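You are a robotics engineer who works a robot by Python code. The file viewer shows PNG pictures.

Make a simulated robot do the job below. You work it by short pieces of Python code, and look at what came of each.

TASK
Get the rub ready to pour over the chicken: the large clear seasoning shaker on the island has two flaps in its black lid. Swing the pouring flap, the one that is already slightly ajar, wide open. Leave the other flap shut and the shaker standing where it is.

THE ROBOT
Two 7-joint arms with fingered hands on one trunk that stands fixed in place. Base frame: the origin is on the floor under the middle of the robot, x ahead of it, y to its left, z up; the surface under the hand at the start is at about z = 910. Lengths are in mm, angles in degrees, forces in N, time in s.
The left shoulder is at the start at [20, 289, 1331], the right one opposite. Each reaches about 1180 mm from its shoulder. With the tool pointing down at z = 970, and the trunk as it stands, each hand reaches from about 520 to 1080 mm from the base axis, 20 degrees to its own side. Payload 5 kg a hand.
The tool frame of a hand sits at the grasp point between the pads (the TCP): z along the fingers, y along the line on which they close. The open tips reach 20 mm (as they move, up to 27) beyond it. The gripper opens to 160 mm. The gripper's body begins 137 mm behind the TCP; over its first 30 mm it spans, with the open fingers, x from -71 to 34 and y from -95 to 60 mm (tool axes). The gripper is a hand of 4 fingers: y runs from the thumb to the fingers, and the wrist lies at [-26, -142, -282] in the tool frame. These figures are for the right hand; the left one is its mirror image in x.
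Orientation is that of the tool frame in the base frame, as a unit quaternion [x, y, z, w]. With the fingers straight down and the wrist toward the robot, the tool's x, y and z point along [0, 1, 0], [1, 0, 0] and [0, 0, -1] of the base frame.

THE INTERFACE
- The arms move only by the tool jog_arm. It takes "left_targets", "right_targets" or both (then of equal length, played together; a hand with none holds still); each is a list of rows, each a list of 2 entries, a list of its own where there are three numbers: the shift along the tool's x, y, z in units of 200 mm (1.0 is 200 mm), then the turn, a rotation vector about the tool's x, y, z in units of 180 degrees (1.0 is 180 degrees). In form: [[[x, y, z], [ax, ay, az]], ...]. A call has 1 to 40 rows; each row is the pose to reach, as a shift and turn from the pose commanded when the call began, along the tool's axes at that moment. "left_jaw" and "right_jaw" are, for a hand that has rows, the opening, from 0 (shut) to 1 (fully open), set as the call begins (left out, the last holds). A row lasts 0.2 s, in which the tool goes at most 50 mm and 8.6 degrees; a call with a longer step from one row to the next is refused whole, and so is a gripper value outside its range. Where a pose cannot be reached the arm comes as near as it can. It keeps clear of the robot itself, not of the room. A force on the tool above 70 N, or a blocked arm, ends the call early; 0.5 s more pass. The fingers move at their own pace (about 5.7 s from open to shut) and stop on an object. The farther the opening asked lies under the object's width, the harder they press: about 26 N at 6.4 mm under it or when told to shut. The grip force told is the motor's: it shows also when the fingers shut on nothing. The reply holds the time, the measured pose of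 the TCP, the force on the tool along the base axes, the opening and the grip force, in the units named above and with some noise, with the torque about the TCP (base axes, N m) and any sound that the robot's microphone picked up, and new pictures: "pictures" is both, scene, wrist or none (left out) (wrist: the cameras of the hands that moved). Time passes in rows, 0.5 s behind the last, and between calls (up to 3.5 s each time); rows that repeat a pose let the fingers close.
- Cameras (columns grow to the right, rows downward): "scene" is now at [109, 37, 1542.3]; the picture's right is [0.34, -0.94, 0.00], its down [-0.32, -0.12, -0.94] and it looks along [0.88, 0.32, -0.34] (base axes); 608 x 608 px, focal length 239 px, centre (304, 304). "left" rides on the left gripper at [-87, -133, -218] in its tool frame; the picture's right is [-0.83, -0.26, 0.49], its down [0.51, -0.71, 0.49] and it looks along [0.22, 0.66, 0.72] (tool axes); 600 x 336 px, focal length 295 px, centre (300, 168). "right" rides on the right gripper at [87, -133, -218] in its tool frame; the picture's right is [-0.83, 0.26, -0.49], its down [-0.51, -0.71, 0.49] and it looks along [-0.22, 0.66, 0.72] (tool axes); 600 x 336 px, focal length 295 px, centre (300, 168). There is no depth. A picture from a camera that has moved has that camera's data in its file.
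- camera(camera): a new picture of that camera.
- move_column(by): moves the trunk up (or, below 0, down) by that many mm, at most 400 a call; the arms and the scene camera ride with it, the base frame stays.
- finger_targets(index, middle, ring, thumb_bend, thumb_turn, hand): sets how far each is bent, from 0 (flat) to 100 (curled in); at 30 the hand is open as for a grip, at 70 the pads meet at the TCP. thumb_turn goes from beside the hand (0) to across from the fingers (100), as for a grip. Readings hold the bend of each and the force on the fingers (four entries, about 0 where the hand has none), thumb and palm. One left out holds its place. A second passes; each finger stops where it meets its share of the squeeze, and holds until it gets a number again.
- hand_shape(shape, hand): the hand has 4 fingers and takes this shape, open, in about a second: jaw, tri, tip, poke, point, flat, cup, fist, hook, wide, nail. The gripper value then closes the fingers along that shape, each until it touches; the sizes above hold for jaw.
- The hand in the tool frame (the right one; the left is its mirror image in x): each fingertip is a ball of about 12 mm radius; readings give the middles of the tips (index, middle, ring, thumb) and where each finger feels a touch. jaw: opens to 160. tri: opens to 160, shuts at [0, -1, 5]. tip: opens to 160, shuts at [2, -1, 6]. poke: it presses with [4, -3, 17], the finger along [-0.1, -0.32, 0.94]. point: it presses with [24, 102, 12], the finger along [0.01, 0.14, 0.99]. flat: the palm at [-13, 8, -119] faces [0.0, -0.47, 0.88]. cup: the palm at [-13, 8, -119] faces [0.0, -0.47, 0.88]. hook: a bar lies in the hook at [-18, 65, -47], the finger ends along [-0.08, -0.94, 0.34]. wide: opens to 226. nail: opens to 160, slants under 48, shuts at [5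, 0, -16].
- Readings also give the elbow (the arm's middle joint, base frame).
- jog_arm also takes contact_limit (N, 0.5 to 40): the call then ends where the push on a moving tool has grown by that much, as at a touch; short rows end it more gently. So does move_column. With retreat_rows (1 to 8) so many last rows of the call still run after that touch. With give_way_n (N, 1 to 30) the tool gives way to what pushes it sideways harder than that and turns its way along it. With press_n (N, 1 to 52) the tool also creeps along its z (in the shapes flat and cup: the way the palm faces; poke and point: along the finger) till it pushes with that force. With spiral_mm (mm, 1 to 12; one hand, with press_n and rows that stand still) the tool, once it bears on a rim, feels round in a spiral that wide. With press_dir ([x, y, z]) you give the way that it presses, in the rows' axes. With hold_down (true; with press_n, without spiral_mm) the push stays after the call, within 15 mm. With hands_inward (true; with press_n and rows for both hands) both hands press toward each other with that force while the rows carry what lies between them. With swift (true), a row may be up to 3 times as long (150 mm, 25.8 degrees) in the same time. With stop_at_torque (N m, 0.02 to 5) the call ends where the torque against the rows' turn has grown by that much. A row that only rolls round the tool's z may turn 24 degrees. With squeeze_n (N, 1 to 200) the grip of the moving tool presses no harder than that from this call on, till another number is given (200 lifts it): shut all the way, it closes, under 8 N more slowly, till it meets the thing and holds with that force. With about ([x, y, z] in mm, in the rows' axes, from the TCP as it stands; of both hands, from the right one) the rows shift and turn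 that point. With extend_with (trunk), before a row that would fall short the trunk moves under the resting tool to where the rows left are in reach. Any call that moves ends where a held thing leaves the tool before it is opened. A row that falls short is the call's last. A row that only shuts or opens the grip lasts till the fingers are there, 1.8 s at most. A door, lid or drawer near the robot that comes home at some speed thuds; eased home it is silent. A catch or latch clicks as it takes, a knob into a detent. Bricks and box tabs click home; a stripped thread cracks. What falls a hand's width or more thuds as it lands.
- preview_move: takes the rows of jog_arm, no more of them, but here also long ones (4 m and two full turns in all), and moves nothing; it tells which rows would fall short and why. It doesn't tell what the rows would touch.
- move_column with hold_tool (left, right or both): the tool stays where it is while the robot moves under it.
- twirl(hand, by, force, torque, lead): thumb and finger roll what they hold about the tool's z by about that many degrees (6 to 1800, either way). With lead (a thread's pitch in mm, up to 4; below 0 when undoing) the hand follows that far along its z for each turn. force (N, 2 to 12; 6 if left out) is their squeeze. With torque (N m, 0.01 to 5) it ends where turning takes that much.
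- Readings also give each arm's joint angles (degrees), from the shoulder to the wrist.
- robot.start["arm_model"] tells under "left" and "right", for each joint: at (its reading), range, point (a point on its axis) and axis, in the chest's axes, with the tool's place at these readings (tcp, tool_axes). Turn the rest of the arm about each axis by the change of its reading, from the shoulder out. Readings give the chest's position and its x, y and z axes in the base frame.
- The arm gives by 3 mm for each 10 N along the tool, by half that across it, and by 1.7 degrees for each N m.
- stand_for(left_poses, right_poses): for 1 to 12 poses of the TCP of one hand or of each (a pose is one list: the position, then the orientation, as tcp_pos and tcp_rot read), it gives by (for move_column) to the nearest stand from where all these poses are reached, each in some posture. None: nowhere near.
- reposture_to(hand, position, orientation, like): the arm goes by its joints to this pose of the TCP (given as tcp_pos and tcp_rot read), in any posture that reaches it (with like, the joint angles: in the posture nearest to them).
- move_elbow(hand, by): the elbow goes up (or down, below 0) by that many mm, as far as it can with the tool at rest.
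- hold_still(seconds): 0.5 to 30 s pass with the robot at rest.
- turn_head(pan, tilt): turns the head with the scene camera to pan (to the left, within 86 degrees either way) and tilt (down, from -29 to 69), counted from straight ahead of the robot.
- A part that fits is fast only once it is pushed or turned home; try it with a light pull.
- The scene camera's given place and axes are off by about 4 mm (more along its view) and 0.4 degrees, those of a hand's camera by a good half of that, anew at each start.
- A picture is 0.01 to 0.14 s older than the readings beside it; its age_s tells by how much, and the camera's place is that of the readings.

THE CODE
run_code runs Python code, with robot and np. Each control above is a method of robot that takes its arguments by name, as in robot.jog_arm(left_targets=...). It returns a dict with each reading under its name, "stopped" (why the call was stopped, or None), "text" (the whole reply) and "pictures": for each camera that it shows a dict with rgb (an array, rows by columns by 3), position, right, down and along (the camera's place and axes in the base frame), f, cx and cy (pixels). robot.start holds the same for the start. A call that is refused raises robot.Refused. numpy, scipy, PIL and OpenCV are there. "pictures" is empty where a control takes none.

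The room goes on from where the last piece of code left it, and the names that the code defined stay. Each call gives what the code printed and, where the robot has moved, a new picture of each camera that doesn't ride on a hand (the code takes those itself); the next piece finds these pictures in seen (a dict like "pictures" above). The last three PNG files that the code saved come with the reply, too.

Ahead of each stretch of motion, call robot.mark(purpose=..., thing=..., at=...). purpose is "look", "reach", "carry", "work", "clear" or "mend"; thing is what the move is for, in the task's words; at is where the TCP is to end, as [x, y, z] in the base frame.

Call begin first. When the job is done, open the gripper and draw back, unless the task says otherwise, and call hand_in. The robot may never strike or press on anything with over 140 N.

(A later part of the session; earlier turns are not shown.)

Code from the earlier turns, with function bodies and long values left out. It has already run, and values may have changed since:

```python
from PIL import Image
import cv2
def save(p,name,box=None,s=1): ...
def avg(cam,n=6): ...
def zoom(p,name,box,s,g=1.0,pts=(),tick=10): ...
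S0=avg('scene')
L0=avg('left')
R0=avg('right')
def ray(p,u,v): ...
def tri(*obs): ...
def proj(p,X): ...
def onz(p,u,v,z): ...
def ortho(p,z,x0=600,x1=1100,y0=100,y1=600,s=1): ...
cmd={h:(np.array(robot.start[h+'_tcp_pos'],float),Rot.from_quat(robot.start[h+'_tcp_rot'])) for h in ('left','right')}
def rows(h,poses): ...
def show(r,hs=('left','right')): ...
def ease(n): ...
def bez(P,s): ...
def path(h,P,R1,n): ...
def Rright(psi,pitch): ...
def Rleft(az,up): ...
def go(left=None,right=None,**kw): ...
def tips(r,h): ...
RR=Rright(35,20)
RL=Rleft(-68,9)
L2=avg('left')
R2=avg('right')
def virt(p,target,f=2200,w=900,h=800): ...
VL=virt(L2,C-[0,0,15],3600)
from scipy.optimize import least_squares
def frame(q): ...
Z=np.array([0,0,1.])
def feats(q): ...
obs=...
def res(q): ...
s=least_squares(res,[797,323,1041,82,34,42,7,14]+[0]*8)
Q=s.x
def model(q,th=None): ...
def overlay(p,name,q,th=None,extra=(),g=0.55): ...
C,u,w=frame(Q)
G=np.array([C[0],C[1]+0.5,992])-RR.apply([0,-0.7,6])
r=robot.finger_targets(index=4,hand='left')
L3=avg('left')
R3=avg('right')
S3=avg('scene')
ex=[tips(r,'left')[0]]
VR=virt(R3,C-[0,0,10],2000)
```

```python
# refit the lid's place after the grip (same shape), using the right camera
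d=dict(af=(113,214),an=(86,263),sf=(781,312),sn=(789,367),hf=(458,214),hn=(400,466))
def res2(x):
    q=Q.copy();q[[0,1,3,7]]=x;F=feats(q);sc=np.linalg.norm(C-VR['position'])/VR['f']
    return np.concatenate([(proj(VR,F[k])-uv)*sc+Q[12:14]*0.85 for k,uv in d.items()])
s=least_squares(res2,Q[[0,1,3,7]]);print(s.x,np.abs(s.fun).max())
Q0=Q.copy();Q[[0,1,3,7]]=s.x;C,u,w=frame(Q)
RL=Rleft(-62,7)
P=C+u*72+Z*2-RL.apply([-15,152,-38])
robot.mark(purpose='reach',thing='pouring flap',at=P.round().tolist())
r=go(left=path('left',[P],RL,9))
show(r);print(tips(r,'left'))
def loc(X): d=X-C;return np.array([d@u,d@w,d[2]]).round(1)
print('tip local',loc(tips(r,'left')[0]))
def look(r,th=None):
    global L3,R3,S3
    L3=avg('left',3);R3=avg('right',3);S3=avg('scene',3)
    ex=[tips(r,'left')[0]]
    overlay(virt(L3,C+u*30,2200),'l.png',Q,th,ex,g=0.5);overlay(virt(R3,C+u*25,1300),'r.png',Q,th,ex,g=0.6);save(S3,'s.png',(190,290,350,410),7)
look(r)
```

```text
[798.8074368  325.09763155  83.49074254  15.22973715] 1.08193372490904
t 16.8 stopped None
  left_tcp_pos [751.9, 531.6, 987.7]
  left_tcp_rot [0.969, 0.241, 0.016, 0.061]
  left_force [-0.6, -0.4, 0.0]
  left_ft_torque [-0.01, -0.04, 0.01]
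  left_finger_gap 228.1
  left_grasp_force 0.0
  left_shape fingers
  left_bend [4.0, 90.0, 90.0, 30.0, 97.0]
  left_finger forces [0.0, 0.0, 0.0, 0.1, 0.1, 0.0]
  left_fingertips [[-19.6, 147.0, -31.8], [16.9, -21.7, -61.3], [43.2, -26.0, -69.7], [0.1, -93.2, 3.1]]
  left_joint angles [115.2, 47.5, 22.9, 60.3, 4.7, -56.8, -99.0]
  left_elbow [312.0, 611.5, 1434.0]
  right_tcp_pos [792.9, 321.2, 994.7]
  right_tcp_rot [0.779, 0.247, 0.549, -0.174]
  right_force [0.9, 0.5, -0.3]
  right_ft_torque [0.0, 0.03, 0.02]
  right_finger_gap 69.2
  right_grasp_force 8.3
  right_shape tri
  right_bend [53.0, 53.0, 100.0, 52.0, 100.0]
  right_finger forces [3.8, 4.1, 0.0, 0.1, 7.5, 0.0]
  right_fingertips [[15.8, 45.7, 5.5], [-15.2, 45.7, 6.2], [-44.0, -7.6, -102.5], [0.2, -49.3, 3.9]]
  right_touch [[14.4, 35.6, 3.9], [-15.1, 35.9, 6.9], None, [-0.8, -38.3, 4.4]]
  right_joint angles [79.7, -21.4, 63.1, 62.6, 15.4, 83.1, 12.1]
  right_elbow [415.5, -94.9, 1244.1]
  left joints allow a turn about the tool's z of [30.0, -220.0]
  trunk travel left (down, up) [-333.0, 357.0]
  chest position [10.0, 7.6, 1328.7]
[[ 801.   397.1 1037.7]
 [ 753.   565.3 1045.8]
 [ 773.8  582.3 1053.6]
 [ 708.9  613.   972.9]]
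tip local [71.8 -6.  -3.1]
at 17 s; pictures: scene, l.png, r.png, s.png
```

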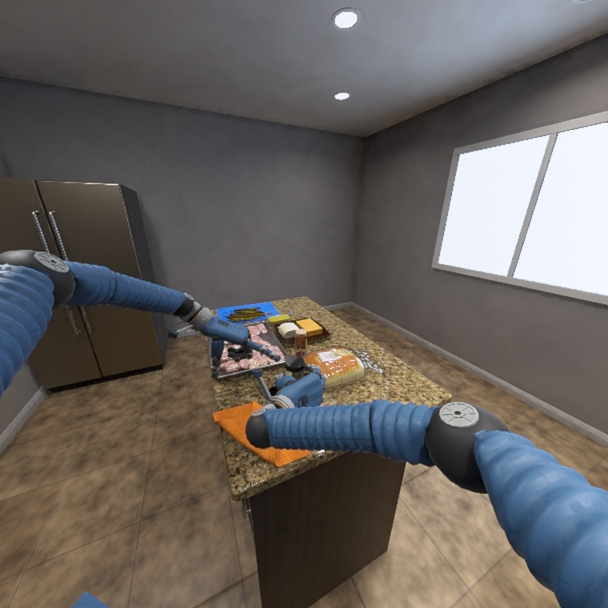

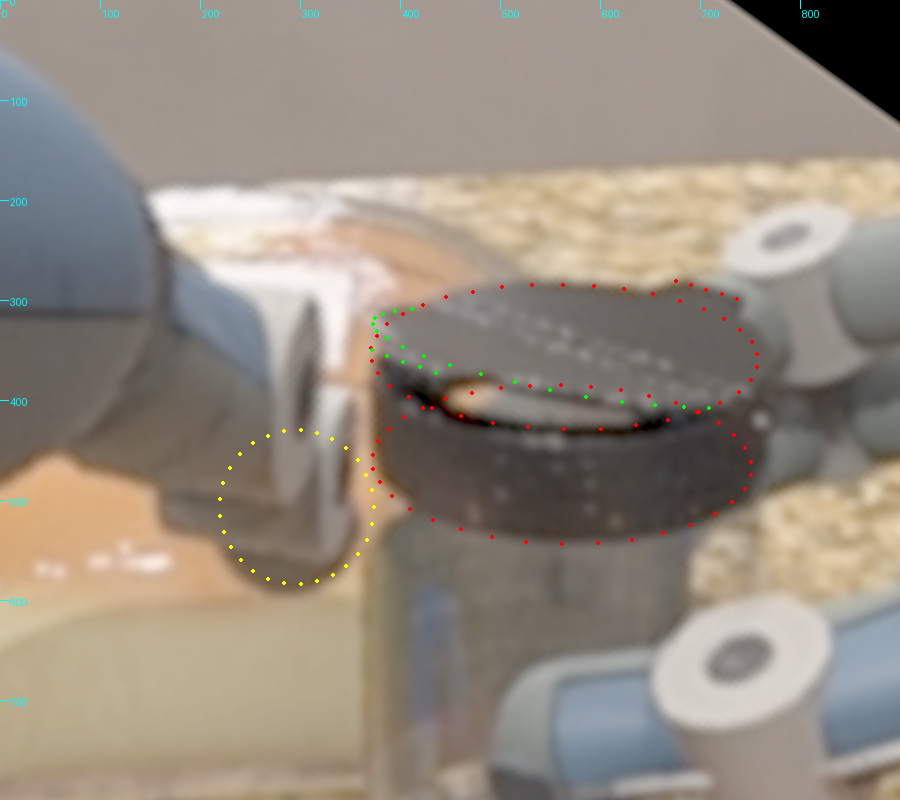

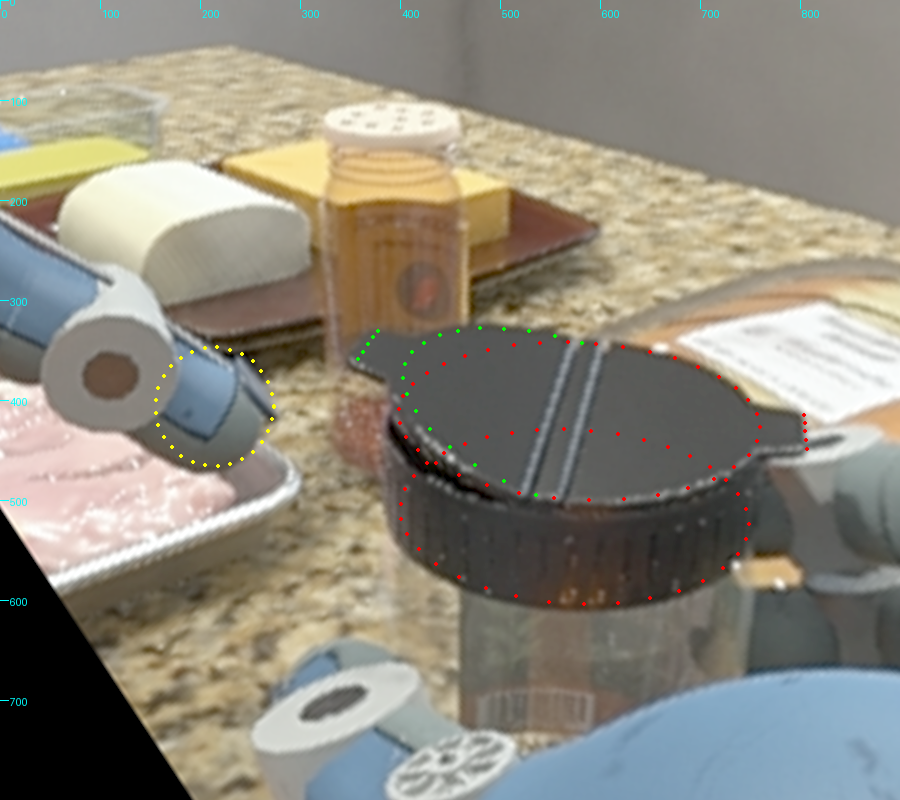

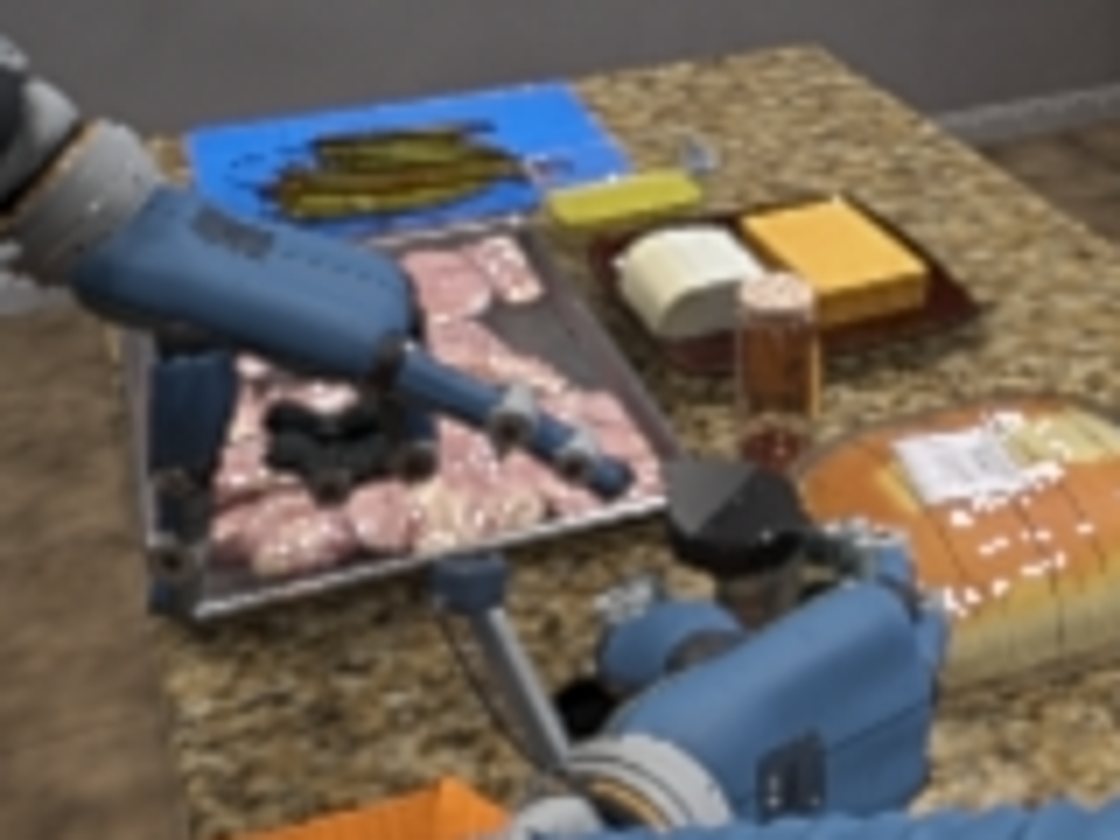

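```python
off=cmd['left'][0]-tips(r,'left')[0]
def LP(a,z,b=0): return (C+u*a+w*b+Z*z+off,RL)
def arc(a,rho=35): return LP(3+rho*np.cos(np.radians(a)),-1+rho*np.sin(np.radians(a)))
ps=[LP(67,-3.5,-4.5),LP(62,-4,-3),LP(57.5,-4.3,-1.5),LP(53,-4.3,-.5),LP(49.5,-3.5),LP(48.7,0),LP(48.2,4),LP(46,8),LP(43,12),LP(39.5,15.5),LP(36,18.5),arc(38,36.5),arc(46,35.5),arc(54),arc(62),arc(70)]
robot.mark(purpose='work',thing='pouring flap',at=ps[-1][0].round().tolist())
r=go(left=ps,contact_limit=3)
show(r);print('tip local',loc(tips(r,'left')[0]))
look(r,92)
```

```text
t 20.5 stopped None
  left_tcp_pos [751.5, 475.0, 1021.8]
  left_tcp_rot [0.968, 0.242, 0.016, 0.06]
  left_force [-0.6, -1.1, -1.1]
  left_ft_torque [0.04, 0.0, 0.0]
  left_finger_gap 228.1
  left_grasp_force 0.0
  left_shape fingers
  left_bend [4.0, 90.0, 90.0, 30.0, 97.0]
  left_finger forces [0.1, 0.0, 0.0, 0.1, 0.0, 0.0]
  left_fingertips [[-19.6, 147.0, -31.8], [16.9, -21.7, -61.3], [43.2, -26.0, -69.7], [0.1, -93.2, 3.1]]
  left_joint angles [122.0, 45.8, 21.2, 69.3, 3.4, -51.2, -94.2]
  left_elbow [307.6, 602.2, 1474.2]
  right_tcp_pos [792.9, 321.1, 994.7]
  right_tcp_rot [0.779, 0.247, 0.549, -0.174]
  right_force [-0.4, 0.4, 0.0]
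  right_ft_torque [-0.01, 0.0, 0.0]
  right_finger_gap 69.2
  right_grasp_force 7.9
  right_shape tri
  right_bend [53.0, 53.0, 100.0, 52.0, 100.0]
  right_finger forces [3.8, 3.9, 0.0, 0.0, 7.9, 0.0]
  right_fingertips [[15.8, 45.7, 5.5], [-15.2, 45.7, 6.2], [-44.0, -7.6, -102.5], [1.6, -48.4, 4.0]]
  right_touch [[13.3, 36.6, 4.2], [-14.9, 36.6, 6.8], None, [1.4, -37.4, 3.5]]
  right_joint angles [79.7, -21.4, 63.1, 62.5, 15.4, 83.1, 12.0]
  right_elbow [419.6, -97.8, 1243.0]
  left joints allow a turn about the tool's z of [50.0, -120.0]
  trunk travel left (down, up) [-333.0, 357.0]
  chest position [10.6, 6.8, 1329.5]
tip local [15.5  0.3 30.7]
at 20 s; pictures: scene, l.png, r.png, s.png
```

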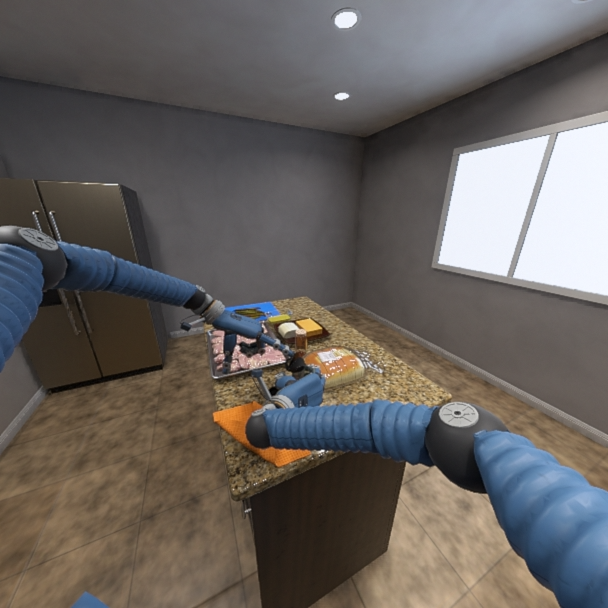

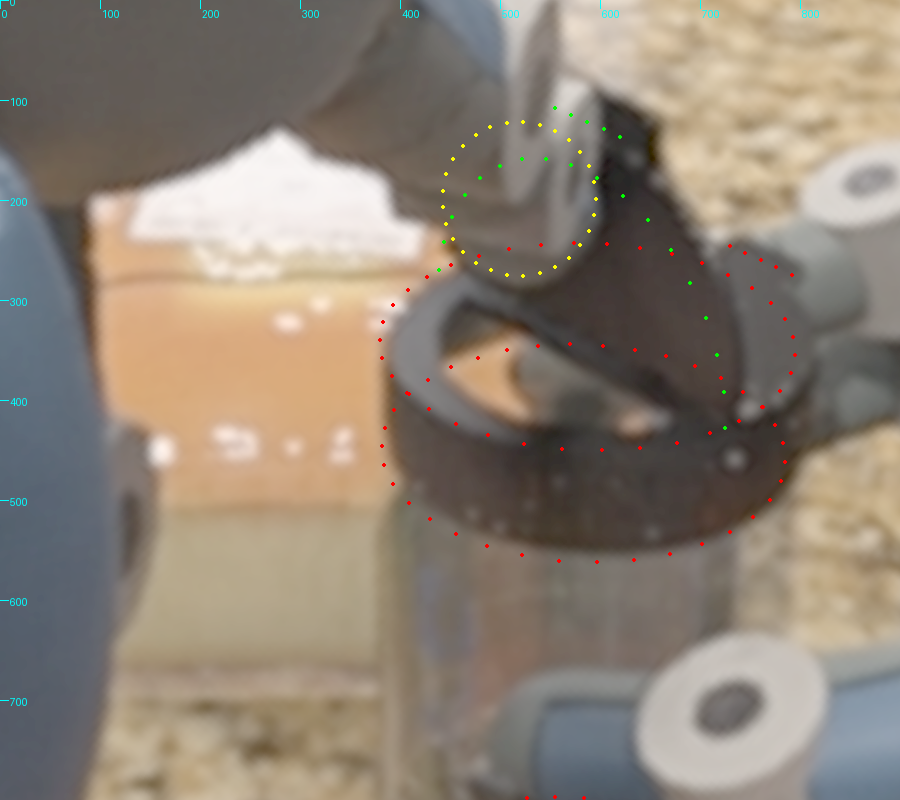

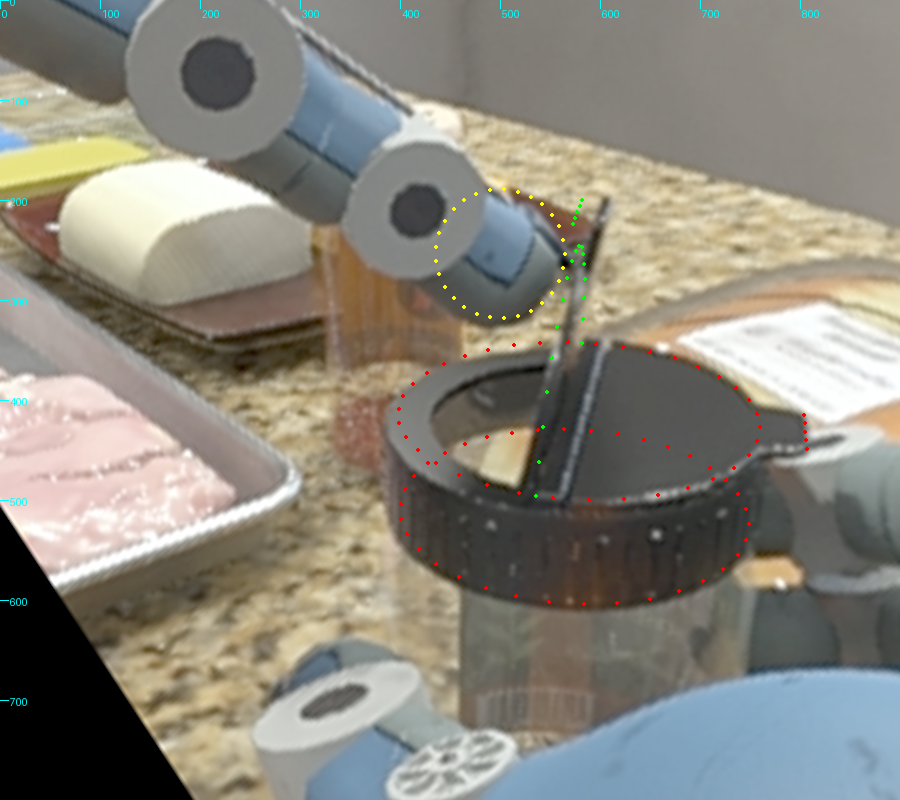

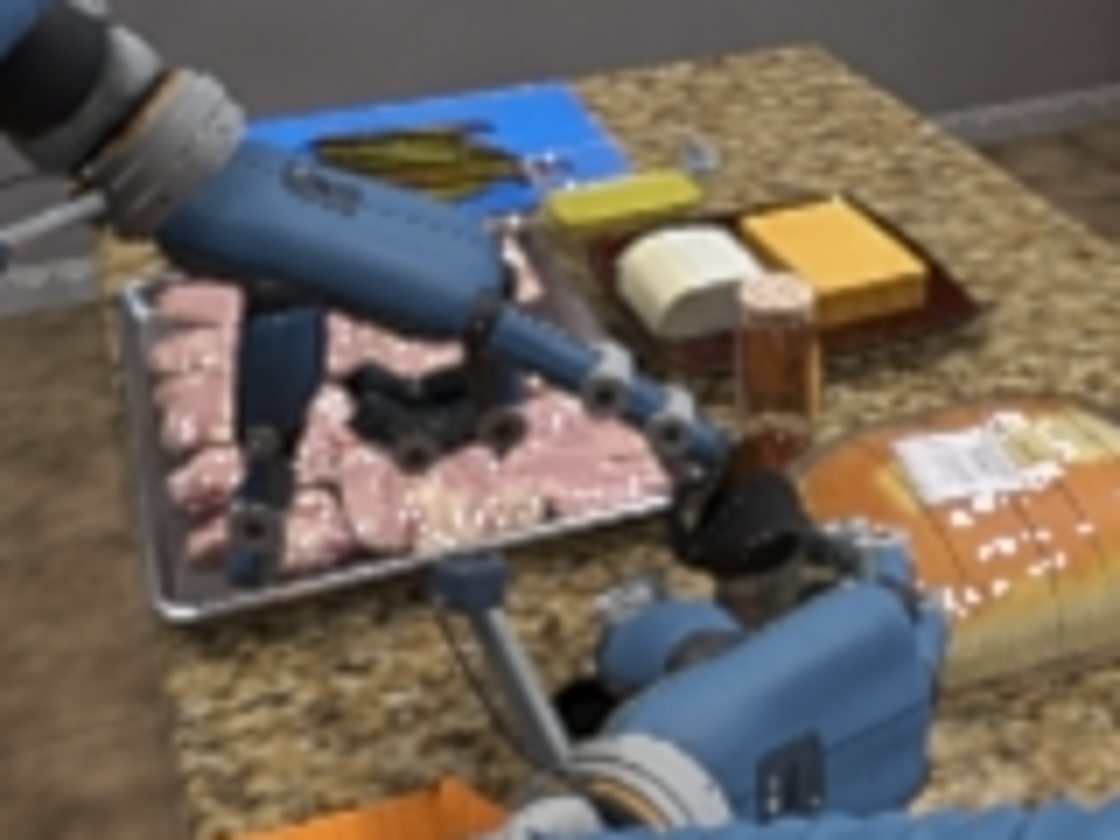

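```python
ps=[arc(a,34.5) for a in np.arange(73,125,3)]
robot.mark(purpose='work',thing='pouring flap',at=ps[-1][0].round().tolist())
r=go(left=ps,contact_limit=1.5)
show(r);t=loc(tips(r,'left')[0]);ang=np.degrees(np.arctan2(t[2]+1,t[0]-3));print('tip local',t,ang)
look(r,ang+26)
```

```text
t 22.5 stopped stopped in row 8 (left hand): the force on the tool changed by as much as was asked; the commanded pose now lies on the row's line, as far along as the tool got
  left_tcp_pos [750.9, 464.4, 1024.9]
  left_tcp_rot [0.968, 0.242, 0.014, 0.062]
  left_force [-0.2, 0.1, 1.1]
  left_ft_torque [-0.19, -0.04, 0.03]
  left_finger_gap 230.5
  left_grasp_force 0.9
  left_shape fingers
  left_bend [3.0, 90.0, 90.0, 30.0, 97.0]
  left_finger forces [1.4, 0.0, 0.0, 0.0, 0.1, 0.0]
  left_fingertips [[-19.1, 148.7, -33.8], [16.9, -21.7, -61.3], [43.2, -26.0, -69.7], [0.1, -93.2, 3.1]]
  left_touch [[-26.8, 161.7, -30.4], None, None, None]
  left_joint angles [122.5, 45.7, 21.2, 70.5, 3.5, -50.3, -93.7]
  left_elbow [306.5, 598.1, 1477.7]
  right_tcp_pos [792.7, 320.6, 994.7]
  right_tcp_rot [0.779, 0.246, 0.549, -0.174]
  right_force [-0.1, -0.7, -0.2]
  right_ft_torque [0.01, -0.01, -0.02]
  right_finger_gap 69.3
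  right_grasp_force 8.2
  right_shape tri
  right_bend [53.0, 53.0, 100.0, 52.0, 100.0]
  right_finger forces [4.0, 4.1, 0.0, 0.0, 7.8, 0.1]
  right_fingertips [[15.8, 45.7, 5.5], [-15.2, 45.7, 6.2], [-44.0, -7.6, -102.5], [1.6, -48.4, 4.0]]
  right_touch [[14.1, 35.9, 3.7], [-15.8, 36.1, 7.4], None, [1.2, -38.5, 3.6]]
  right_joint angles [79.7, -21.3, 63.1, 62.8, 15.4, 83.2, 12.1]
  right_elbow [417.0, -97.6, 1243.3]
  left joints allow a turn about the tool's z of [50.0, -110.0]
  trunk travel left (down, up) [-333.0, 357.0]
  chest position [10.6, 6.9, 1329.5]
  stopped in row 8 (left hand) the force on the tool changed by as much as was asked; the commanded pose now lies on the row's line, as far along as the tool got
tip local [ 4.3  2.2 36.5] 88.01454141548307
at 23 s; pictures: scene, l.png, r.png, s.png
```

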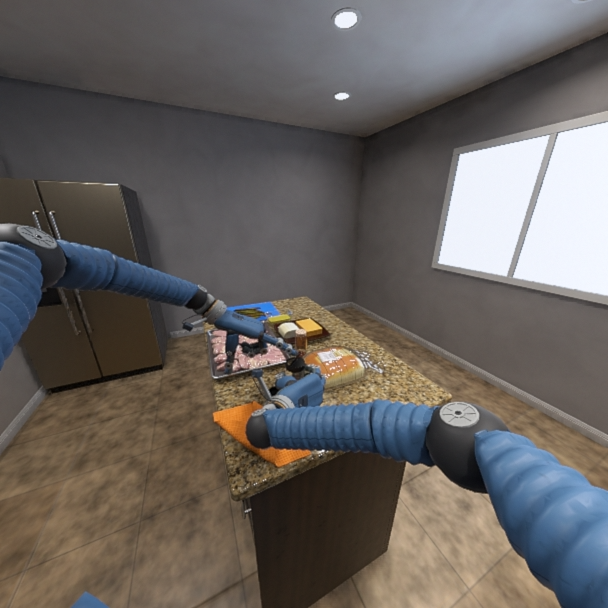

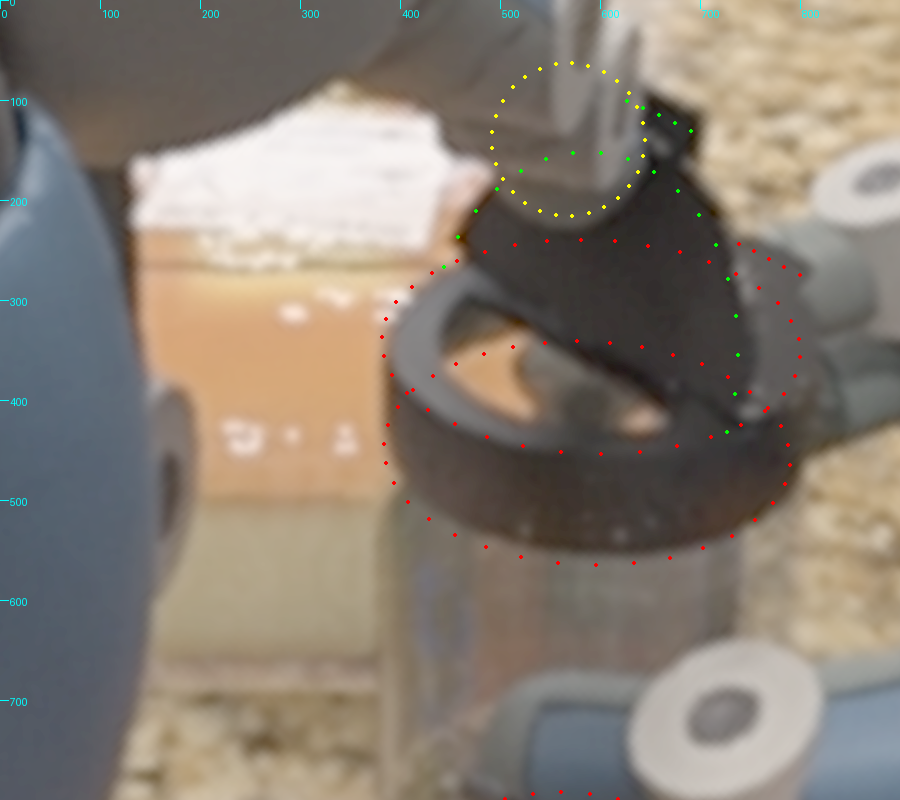

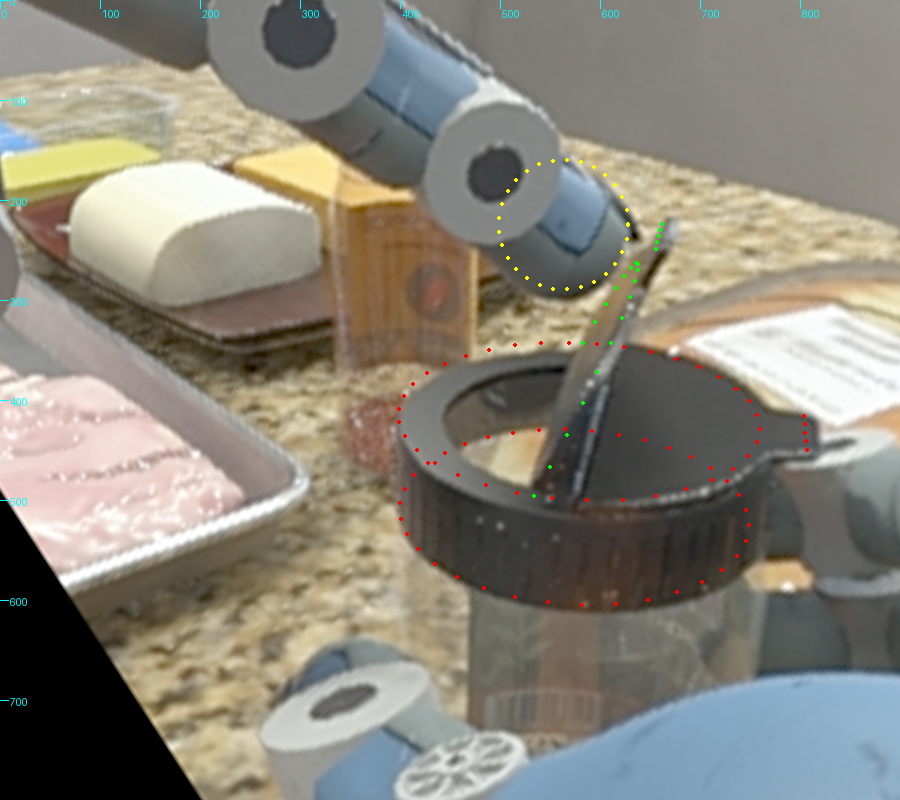

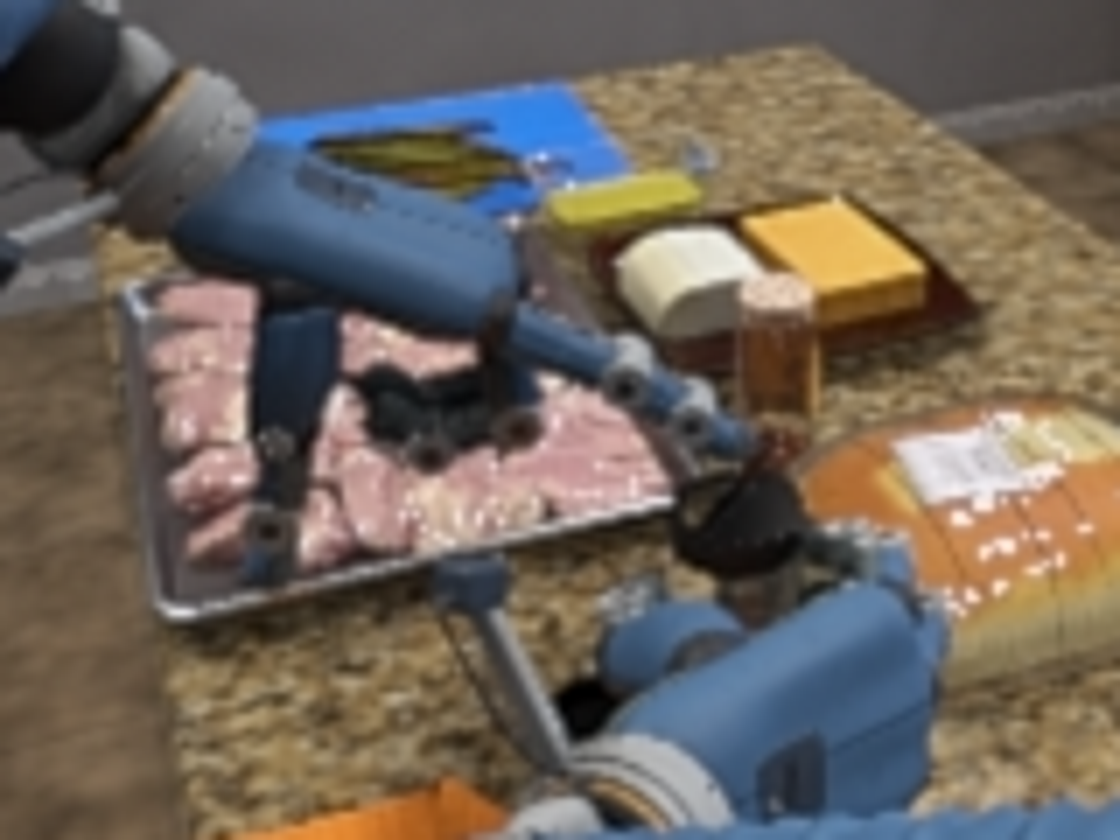

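```python
VRa=virt(R3,C+Z*10,2000)
P=cmd['left'][0]+u*55+Z*25
robot.mark(purpose='clear',thing='pouring flap',at=P.round().tolist())
r=go(left=path('left',[P],RL,7))
show(r);print(loc(tips(r,'left')[0]))
L4=avg('left');R4=avg('right')
VR=virt(R4,C+Z*10,2000);VL=virt(L4,C+Z*10,3200)
zoom(VRa,'a.png',(0,0,900,800),1,0.55,tick=100);zoom(VR,'r.png',(0,0,900,800),1,0.55,tick=100);overlay(VL,'l.png',Q,114)
for th in (100,105,110,115,120):
    q=Q.copy();q[7]=th;F=feats(q);print(th,proj(VR,F['af']).round(),proj(VR,F['an']).round(),proj(VR,F['hn']).round())
```

```text
t 24.5 stopped None
  left_tcp_pos [756.5, 518.0, 1051.4]
  left_tcp_rot [0.969, 0.24, 0.016, 0.062]
  left_force [0.2, 0.2, 1.3]
  left_ft_torque [0.02, -0.03, 0.03]
  left_finger_gap 230.3
  left_grasp_force 0.0
  left_shape fingers
  left_bend [2.0, 90.0, 90.0, 30.0, 97.0]
  left_finger forces [0.0, 0.1, 0.0, 0.1, 0.0, 0.0]
  left_fingertips [[-19.8, 148.8, -32.7], [16.9, -21.7, -61.3], [43.2, -26.0, -69.7], [0.1, -93.2, 3.1]]
  left_joint angles [121.7, 46.5, 21.3, 62.2, 2.9, -58.5, -94.2]
  left_elbow [305.4, 606.6, 1468.6]
  right_tcp_pos [793.7, 319.8, 995.0]
  right_tcp_rot [0.779, 0.247, 0.549, -0.174]
  right_force [0.7, -0.1, -0.1]
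  right_ft_torque [-0.04, -0.02, 0.01]
  right_finger_gap 69.3
  right_grasp_force 7.6
  right_shape tri
  right_bend [53.0, 53.0, 100.0, 52.0, 100.0]
  right_finger forces [3.8, 3.8, 0.0, 0.0, 7.9, 0.0]
  right_fingertips [[15.8, 45.7, 5.5], [-15.2, 45.7, 6.2], [-44.0, -7.6, -102.5], [1.6, -48.4, 4.0]]
  right_touch [[13.8, 35.9, 4.2], [-14.8, 36.1, 8.5], None, [0.5, -37.4, 4.0]]
  right_joint angles [79.7, -21.2, 63.1, 62.8, 15.4, 83.2, 12.1]
  right_elbow [417.0, -97.6, 1243.3]
  left joints allow a turn about the tool's z of [30.0, -220.0]
  trunk travel left (down, up) [-333.0, 357.0]
  chest position [10.7, 7.1, 1329.4]
[57.2  0.6 62. ]
100 [488. 157.] [477. 193.] [417. 608.]
105 [516. 164.] [507. 201.] [417. 608.]
110 [543. 173.] [535. 210.] [417. 608.]
115 [569. 184.] [563. 222.] [417. 608.]
120 [595. 198.] [590. 236.] [417. 608.]
at 25 s; pictures: scene, a.png, r.png, l.png
```

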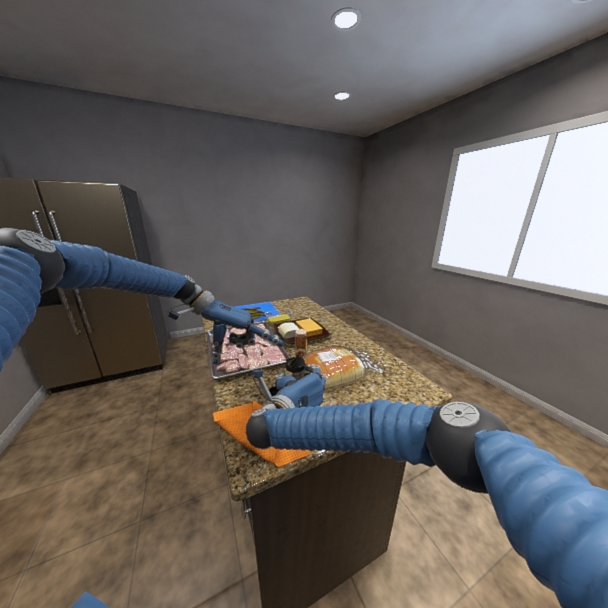

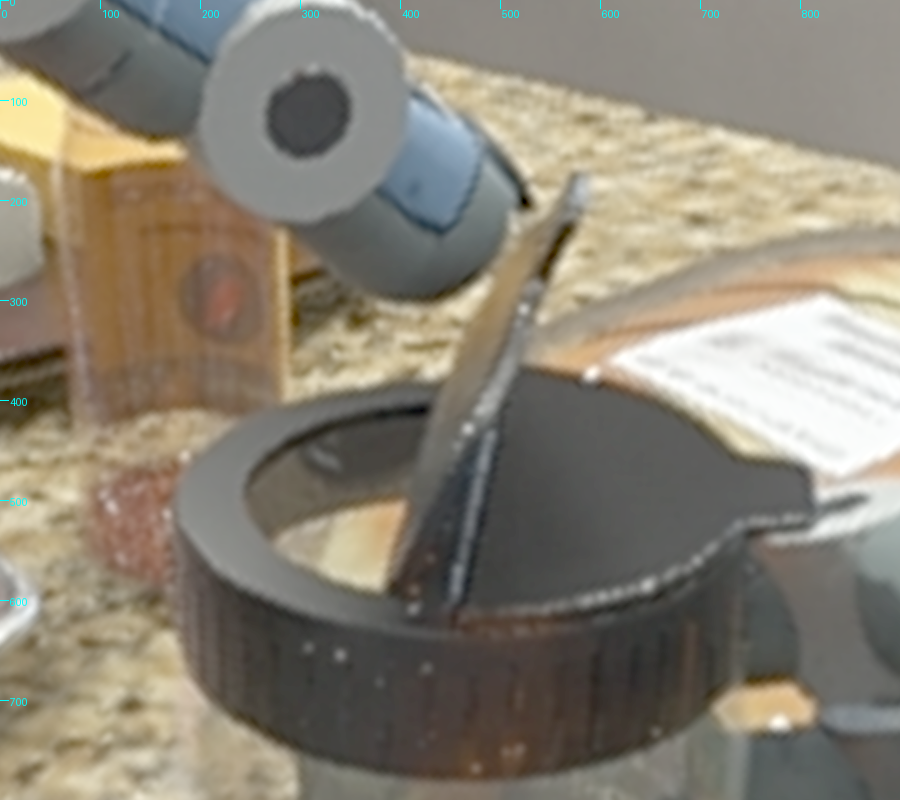

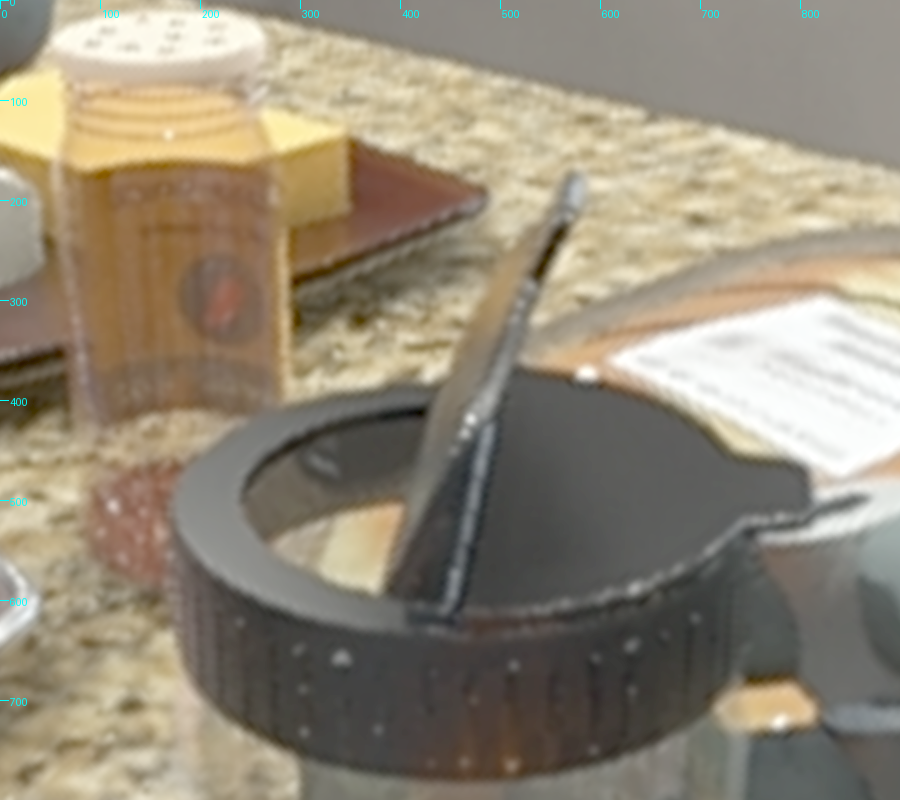

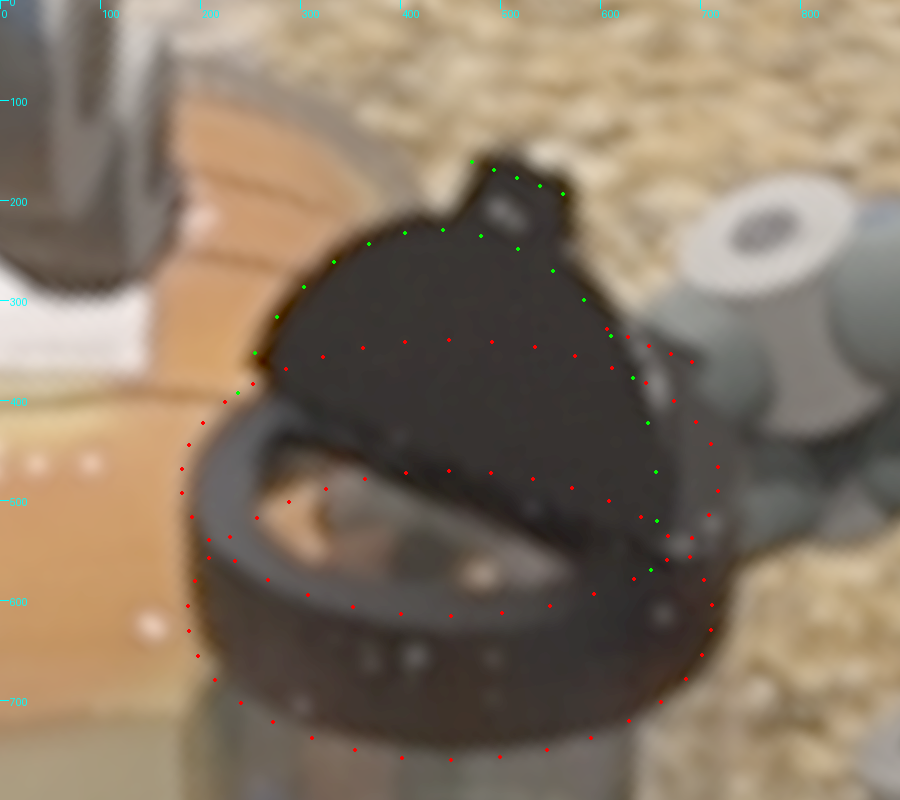

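```python
Gout=G-RR.apply([0,0,150])+Z*45
Lout=cmd['left'][0]+np.array([-60,50,70.])
robot.mark(purpose='clear',thing='large clear seasoning shaker',at=Gout.round().tolist())
r=go(right=[(G,RR)],right_jaw=0.66)
print(r['right_finger_gap'],r['right_finger forces'],r['right_fingertips'],r['stopped'])
if r['right_finger_gap']>88 and max(r['right_finger forces'])<0.5:
    r=go(right=path('right',[G-RR.apply([0,0,100]),Gout],RR,12),left=path('left',[Lout],RL,12))
show(r)
L5=avg('left');R5=avg('right');S5=avg('scene')
overlay(virt(L5,C-Z*40,2000),'l.png',Q0,114);overlay(virt(R5,C-Z*30,1700),'r.png',Q0,114)
b=(190,280,410,480)
Image.fromarray(np.hstack([cv2.resize(p['rgb'][b[1]:b[3],b[0]:b[2]],None,fx=3.5,fy=3.5,interpolation=cv2.INTER_CUBIC) for p in (S0,S5)])).save('s.png')
```

```text
104.6 [0.0, 0.0, 0.0, 0.1, 0.0, 0.1] [[15.3, 64.3, 7.3], [-14.7, 65.4, 6.0], [-44.8, -11.5, -87.9], [-0.4, -66.4, 3.3]] None
t 29.3 stopped None
  left_tcp_pos [696.2, 568.8, 1120.9]
  left_tcp_rot [0.969, 0.24, 0.015, 0.058]
  left_force [-0.7, -0.2, -0.1]
  left_ft_torque [0.02, 0.0, -0.02]
  left_finger_gap 228.7
  left_grasp_force 0.1
  left_shape fingers
  left_bend [4.0, 90.0, 90.0, 30.0, 97.0]
  left_finger forces [0.1, 0.0, 0.0, 0.0, 0.0, 0.0]
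  left_fingertips [[-19.5, 146.8, -31.5], [16.9, -21.7, -61.3], [43.2, -26.0, -69.7], [0.1, -93.2, 3.1]]
  left_joint angles [135.8, 52.2, 14.4, 68.2, -2.9, -62.9, -91.2]
  left_elbow [240.4, 639.1, 1507.8]
  right_tcp_pos [677.5, 239.1, 1091.9]
  right_tcp_rot [0.78, 0.248, 0.548, -0.172]
  right_force [0.5, 0.2, 0.7]
  right_ft_torque [0.01, 0.01, 0.01]
  right_finger_gap 105.0
  right_grasp_force 0.1
  right_shape tri
  right_bend [44.0, 44.0, 95.0, 44.0, 99.0]
  right_finger forces [0.0, 0.0, 0.0, 0.0, 0.0, 0.0]
  right_fingertips [[15.3, 64.3, 7.3], [-14.7, 65.4, 6.0], [-44.8, -11.5, -87.9], [-0.4, -66.4, 3.3]]
  right_joint angles [89.9, -9.5, 68.7, 98.9, 19.5, 104.6, 15.1]
  right_elbow [456.9, -182.4, 1315.2]
  left joints allow a turn about the tool's z of [50.0, -240.0]
  right joints allow a turn about the tool's z of [240.0, -250.0]
  trunk travel left (down, up) [-333.0, 357.0]
  chest position [10.0, 8.4, 1329.8]
at 29 s; pictures: scene, l.png, r.png, s.png
```

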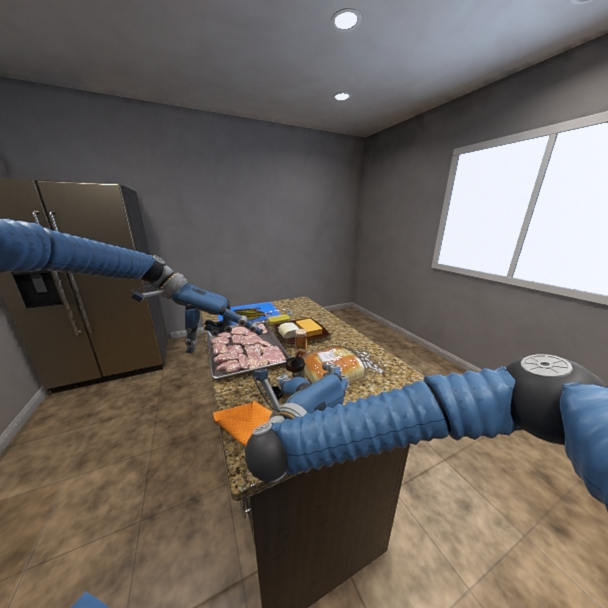

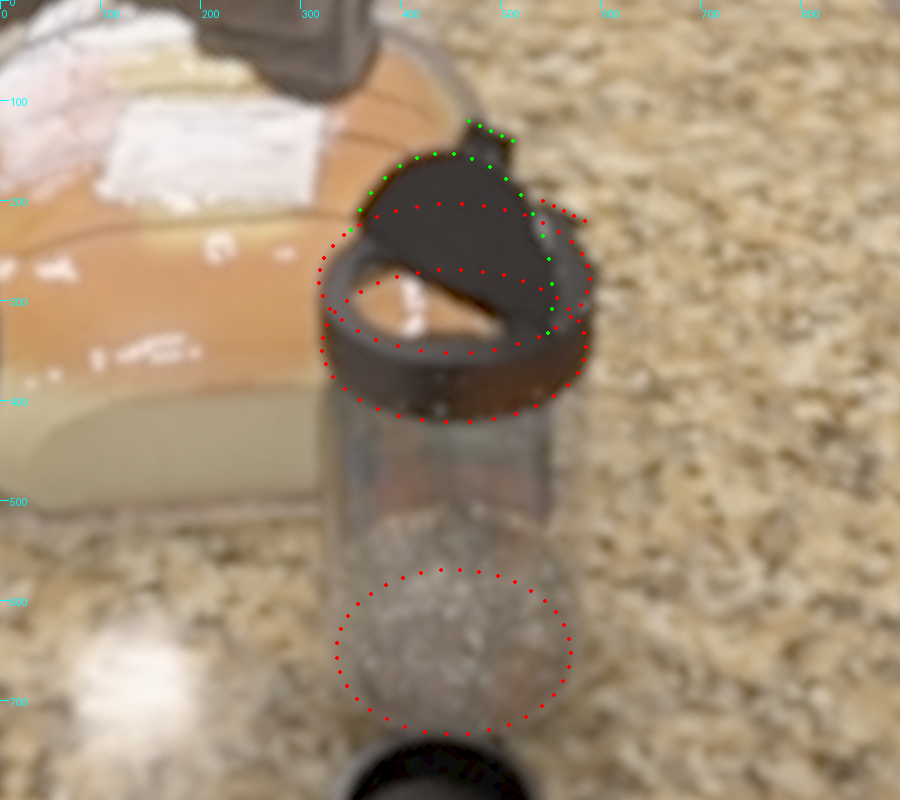

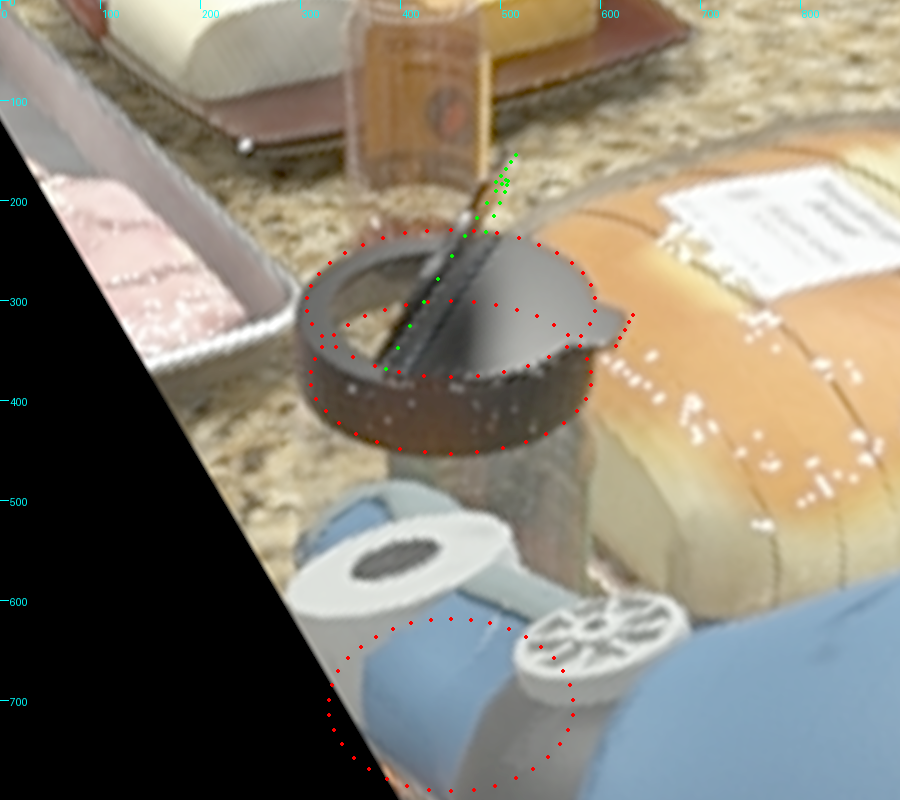

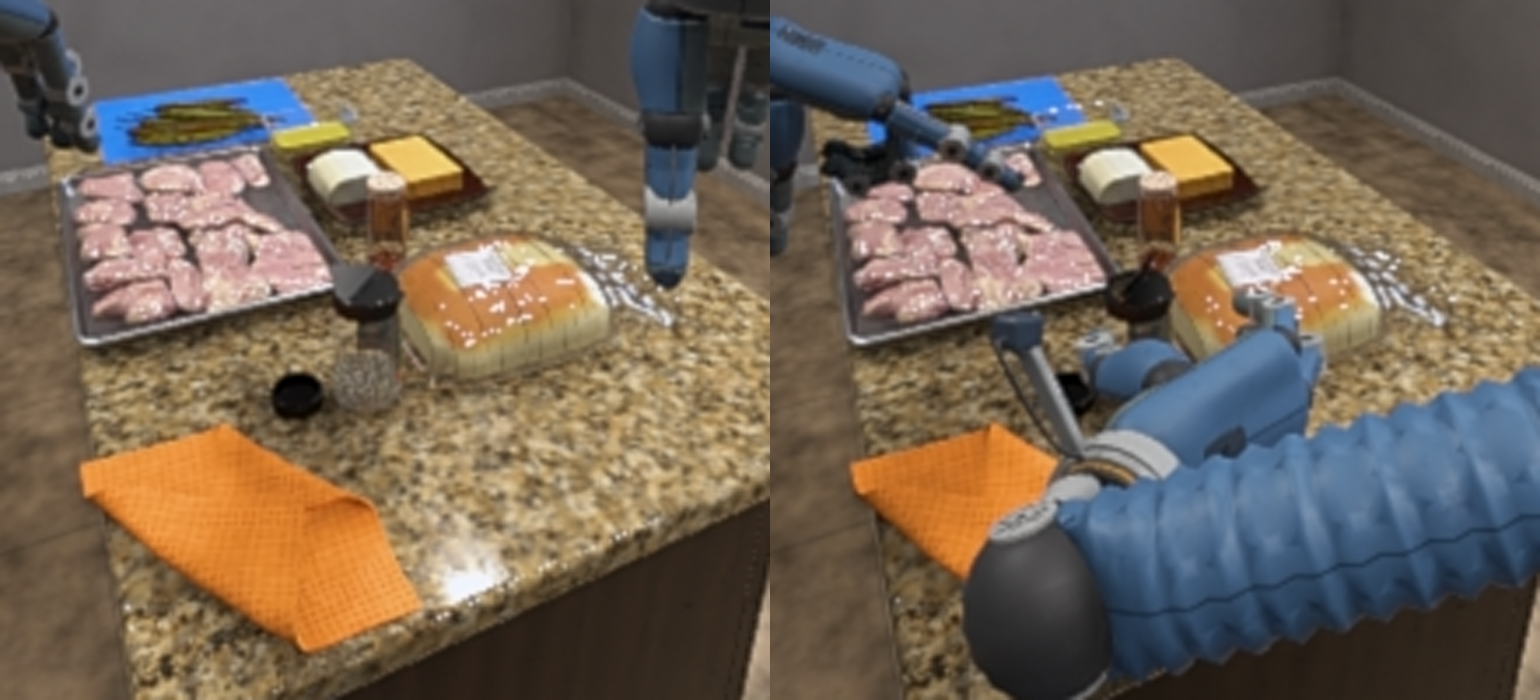

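Request:
hand_in()

```text
Handed in.
```

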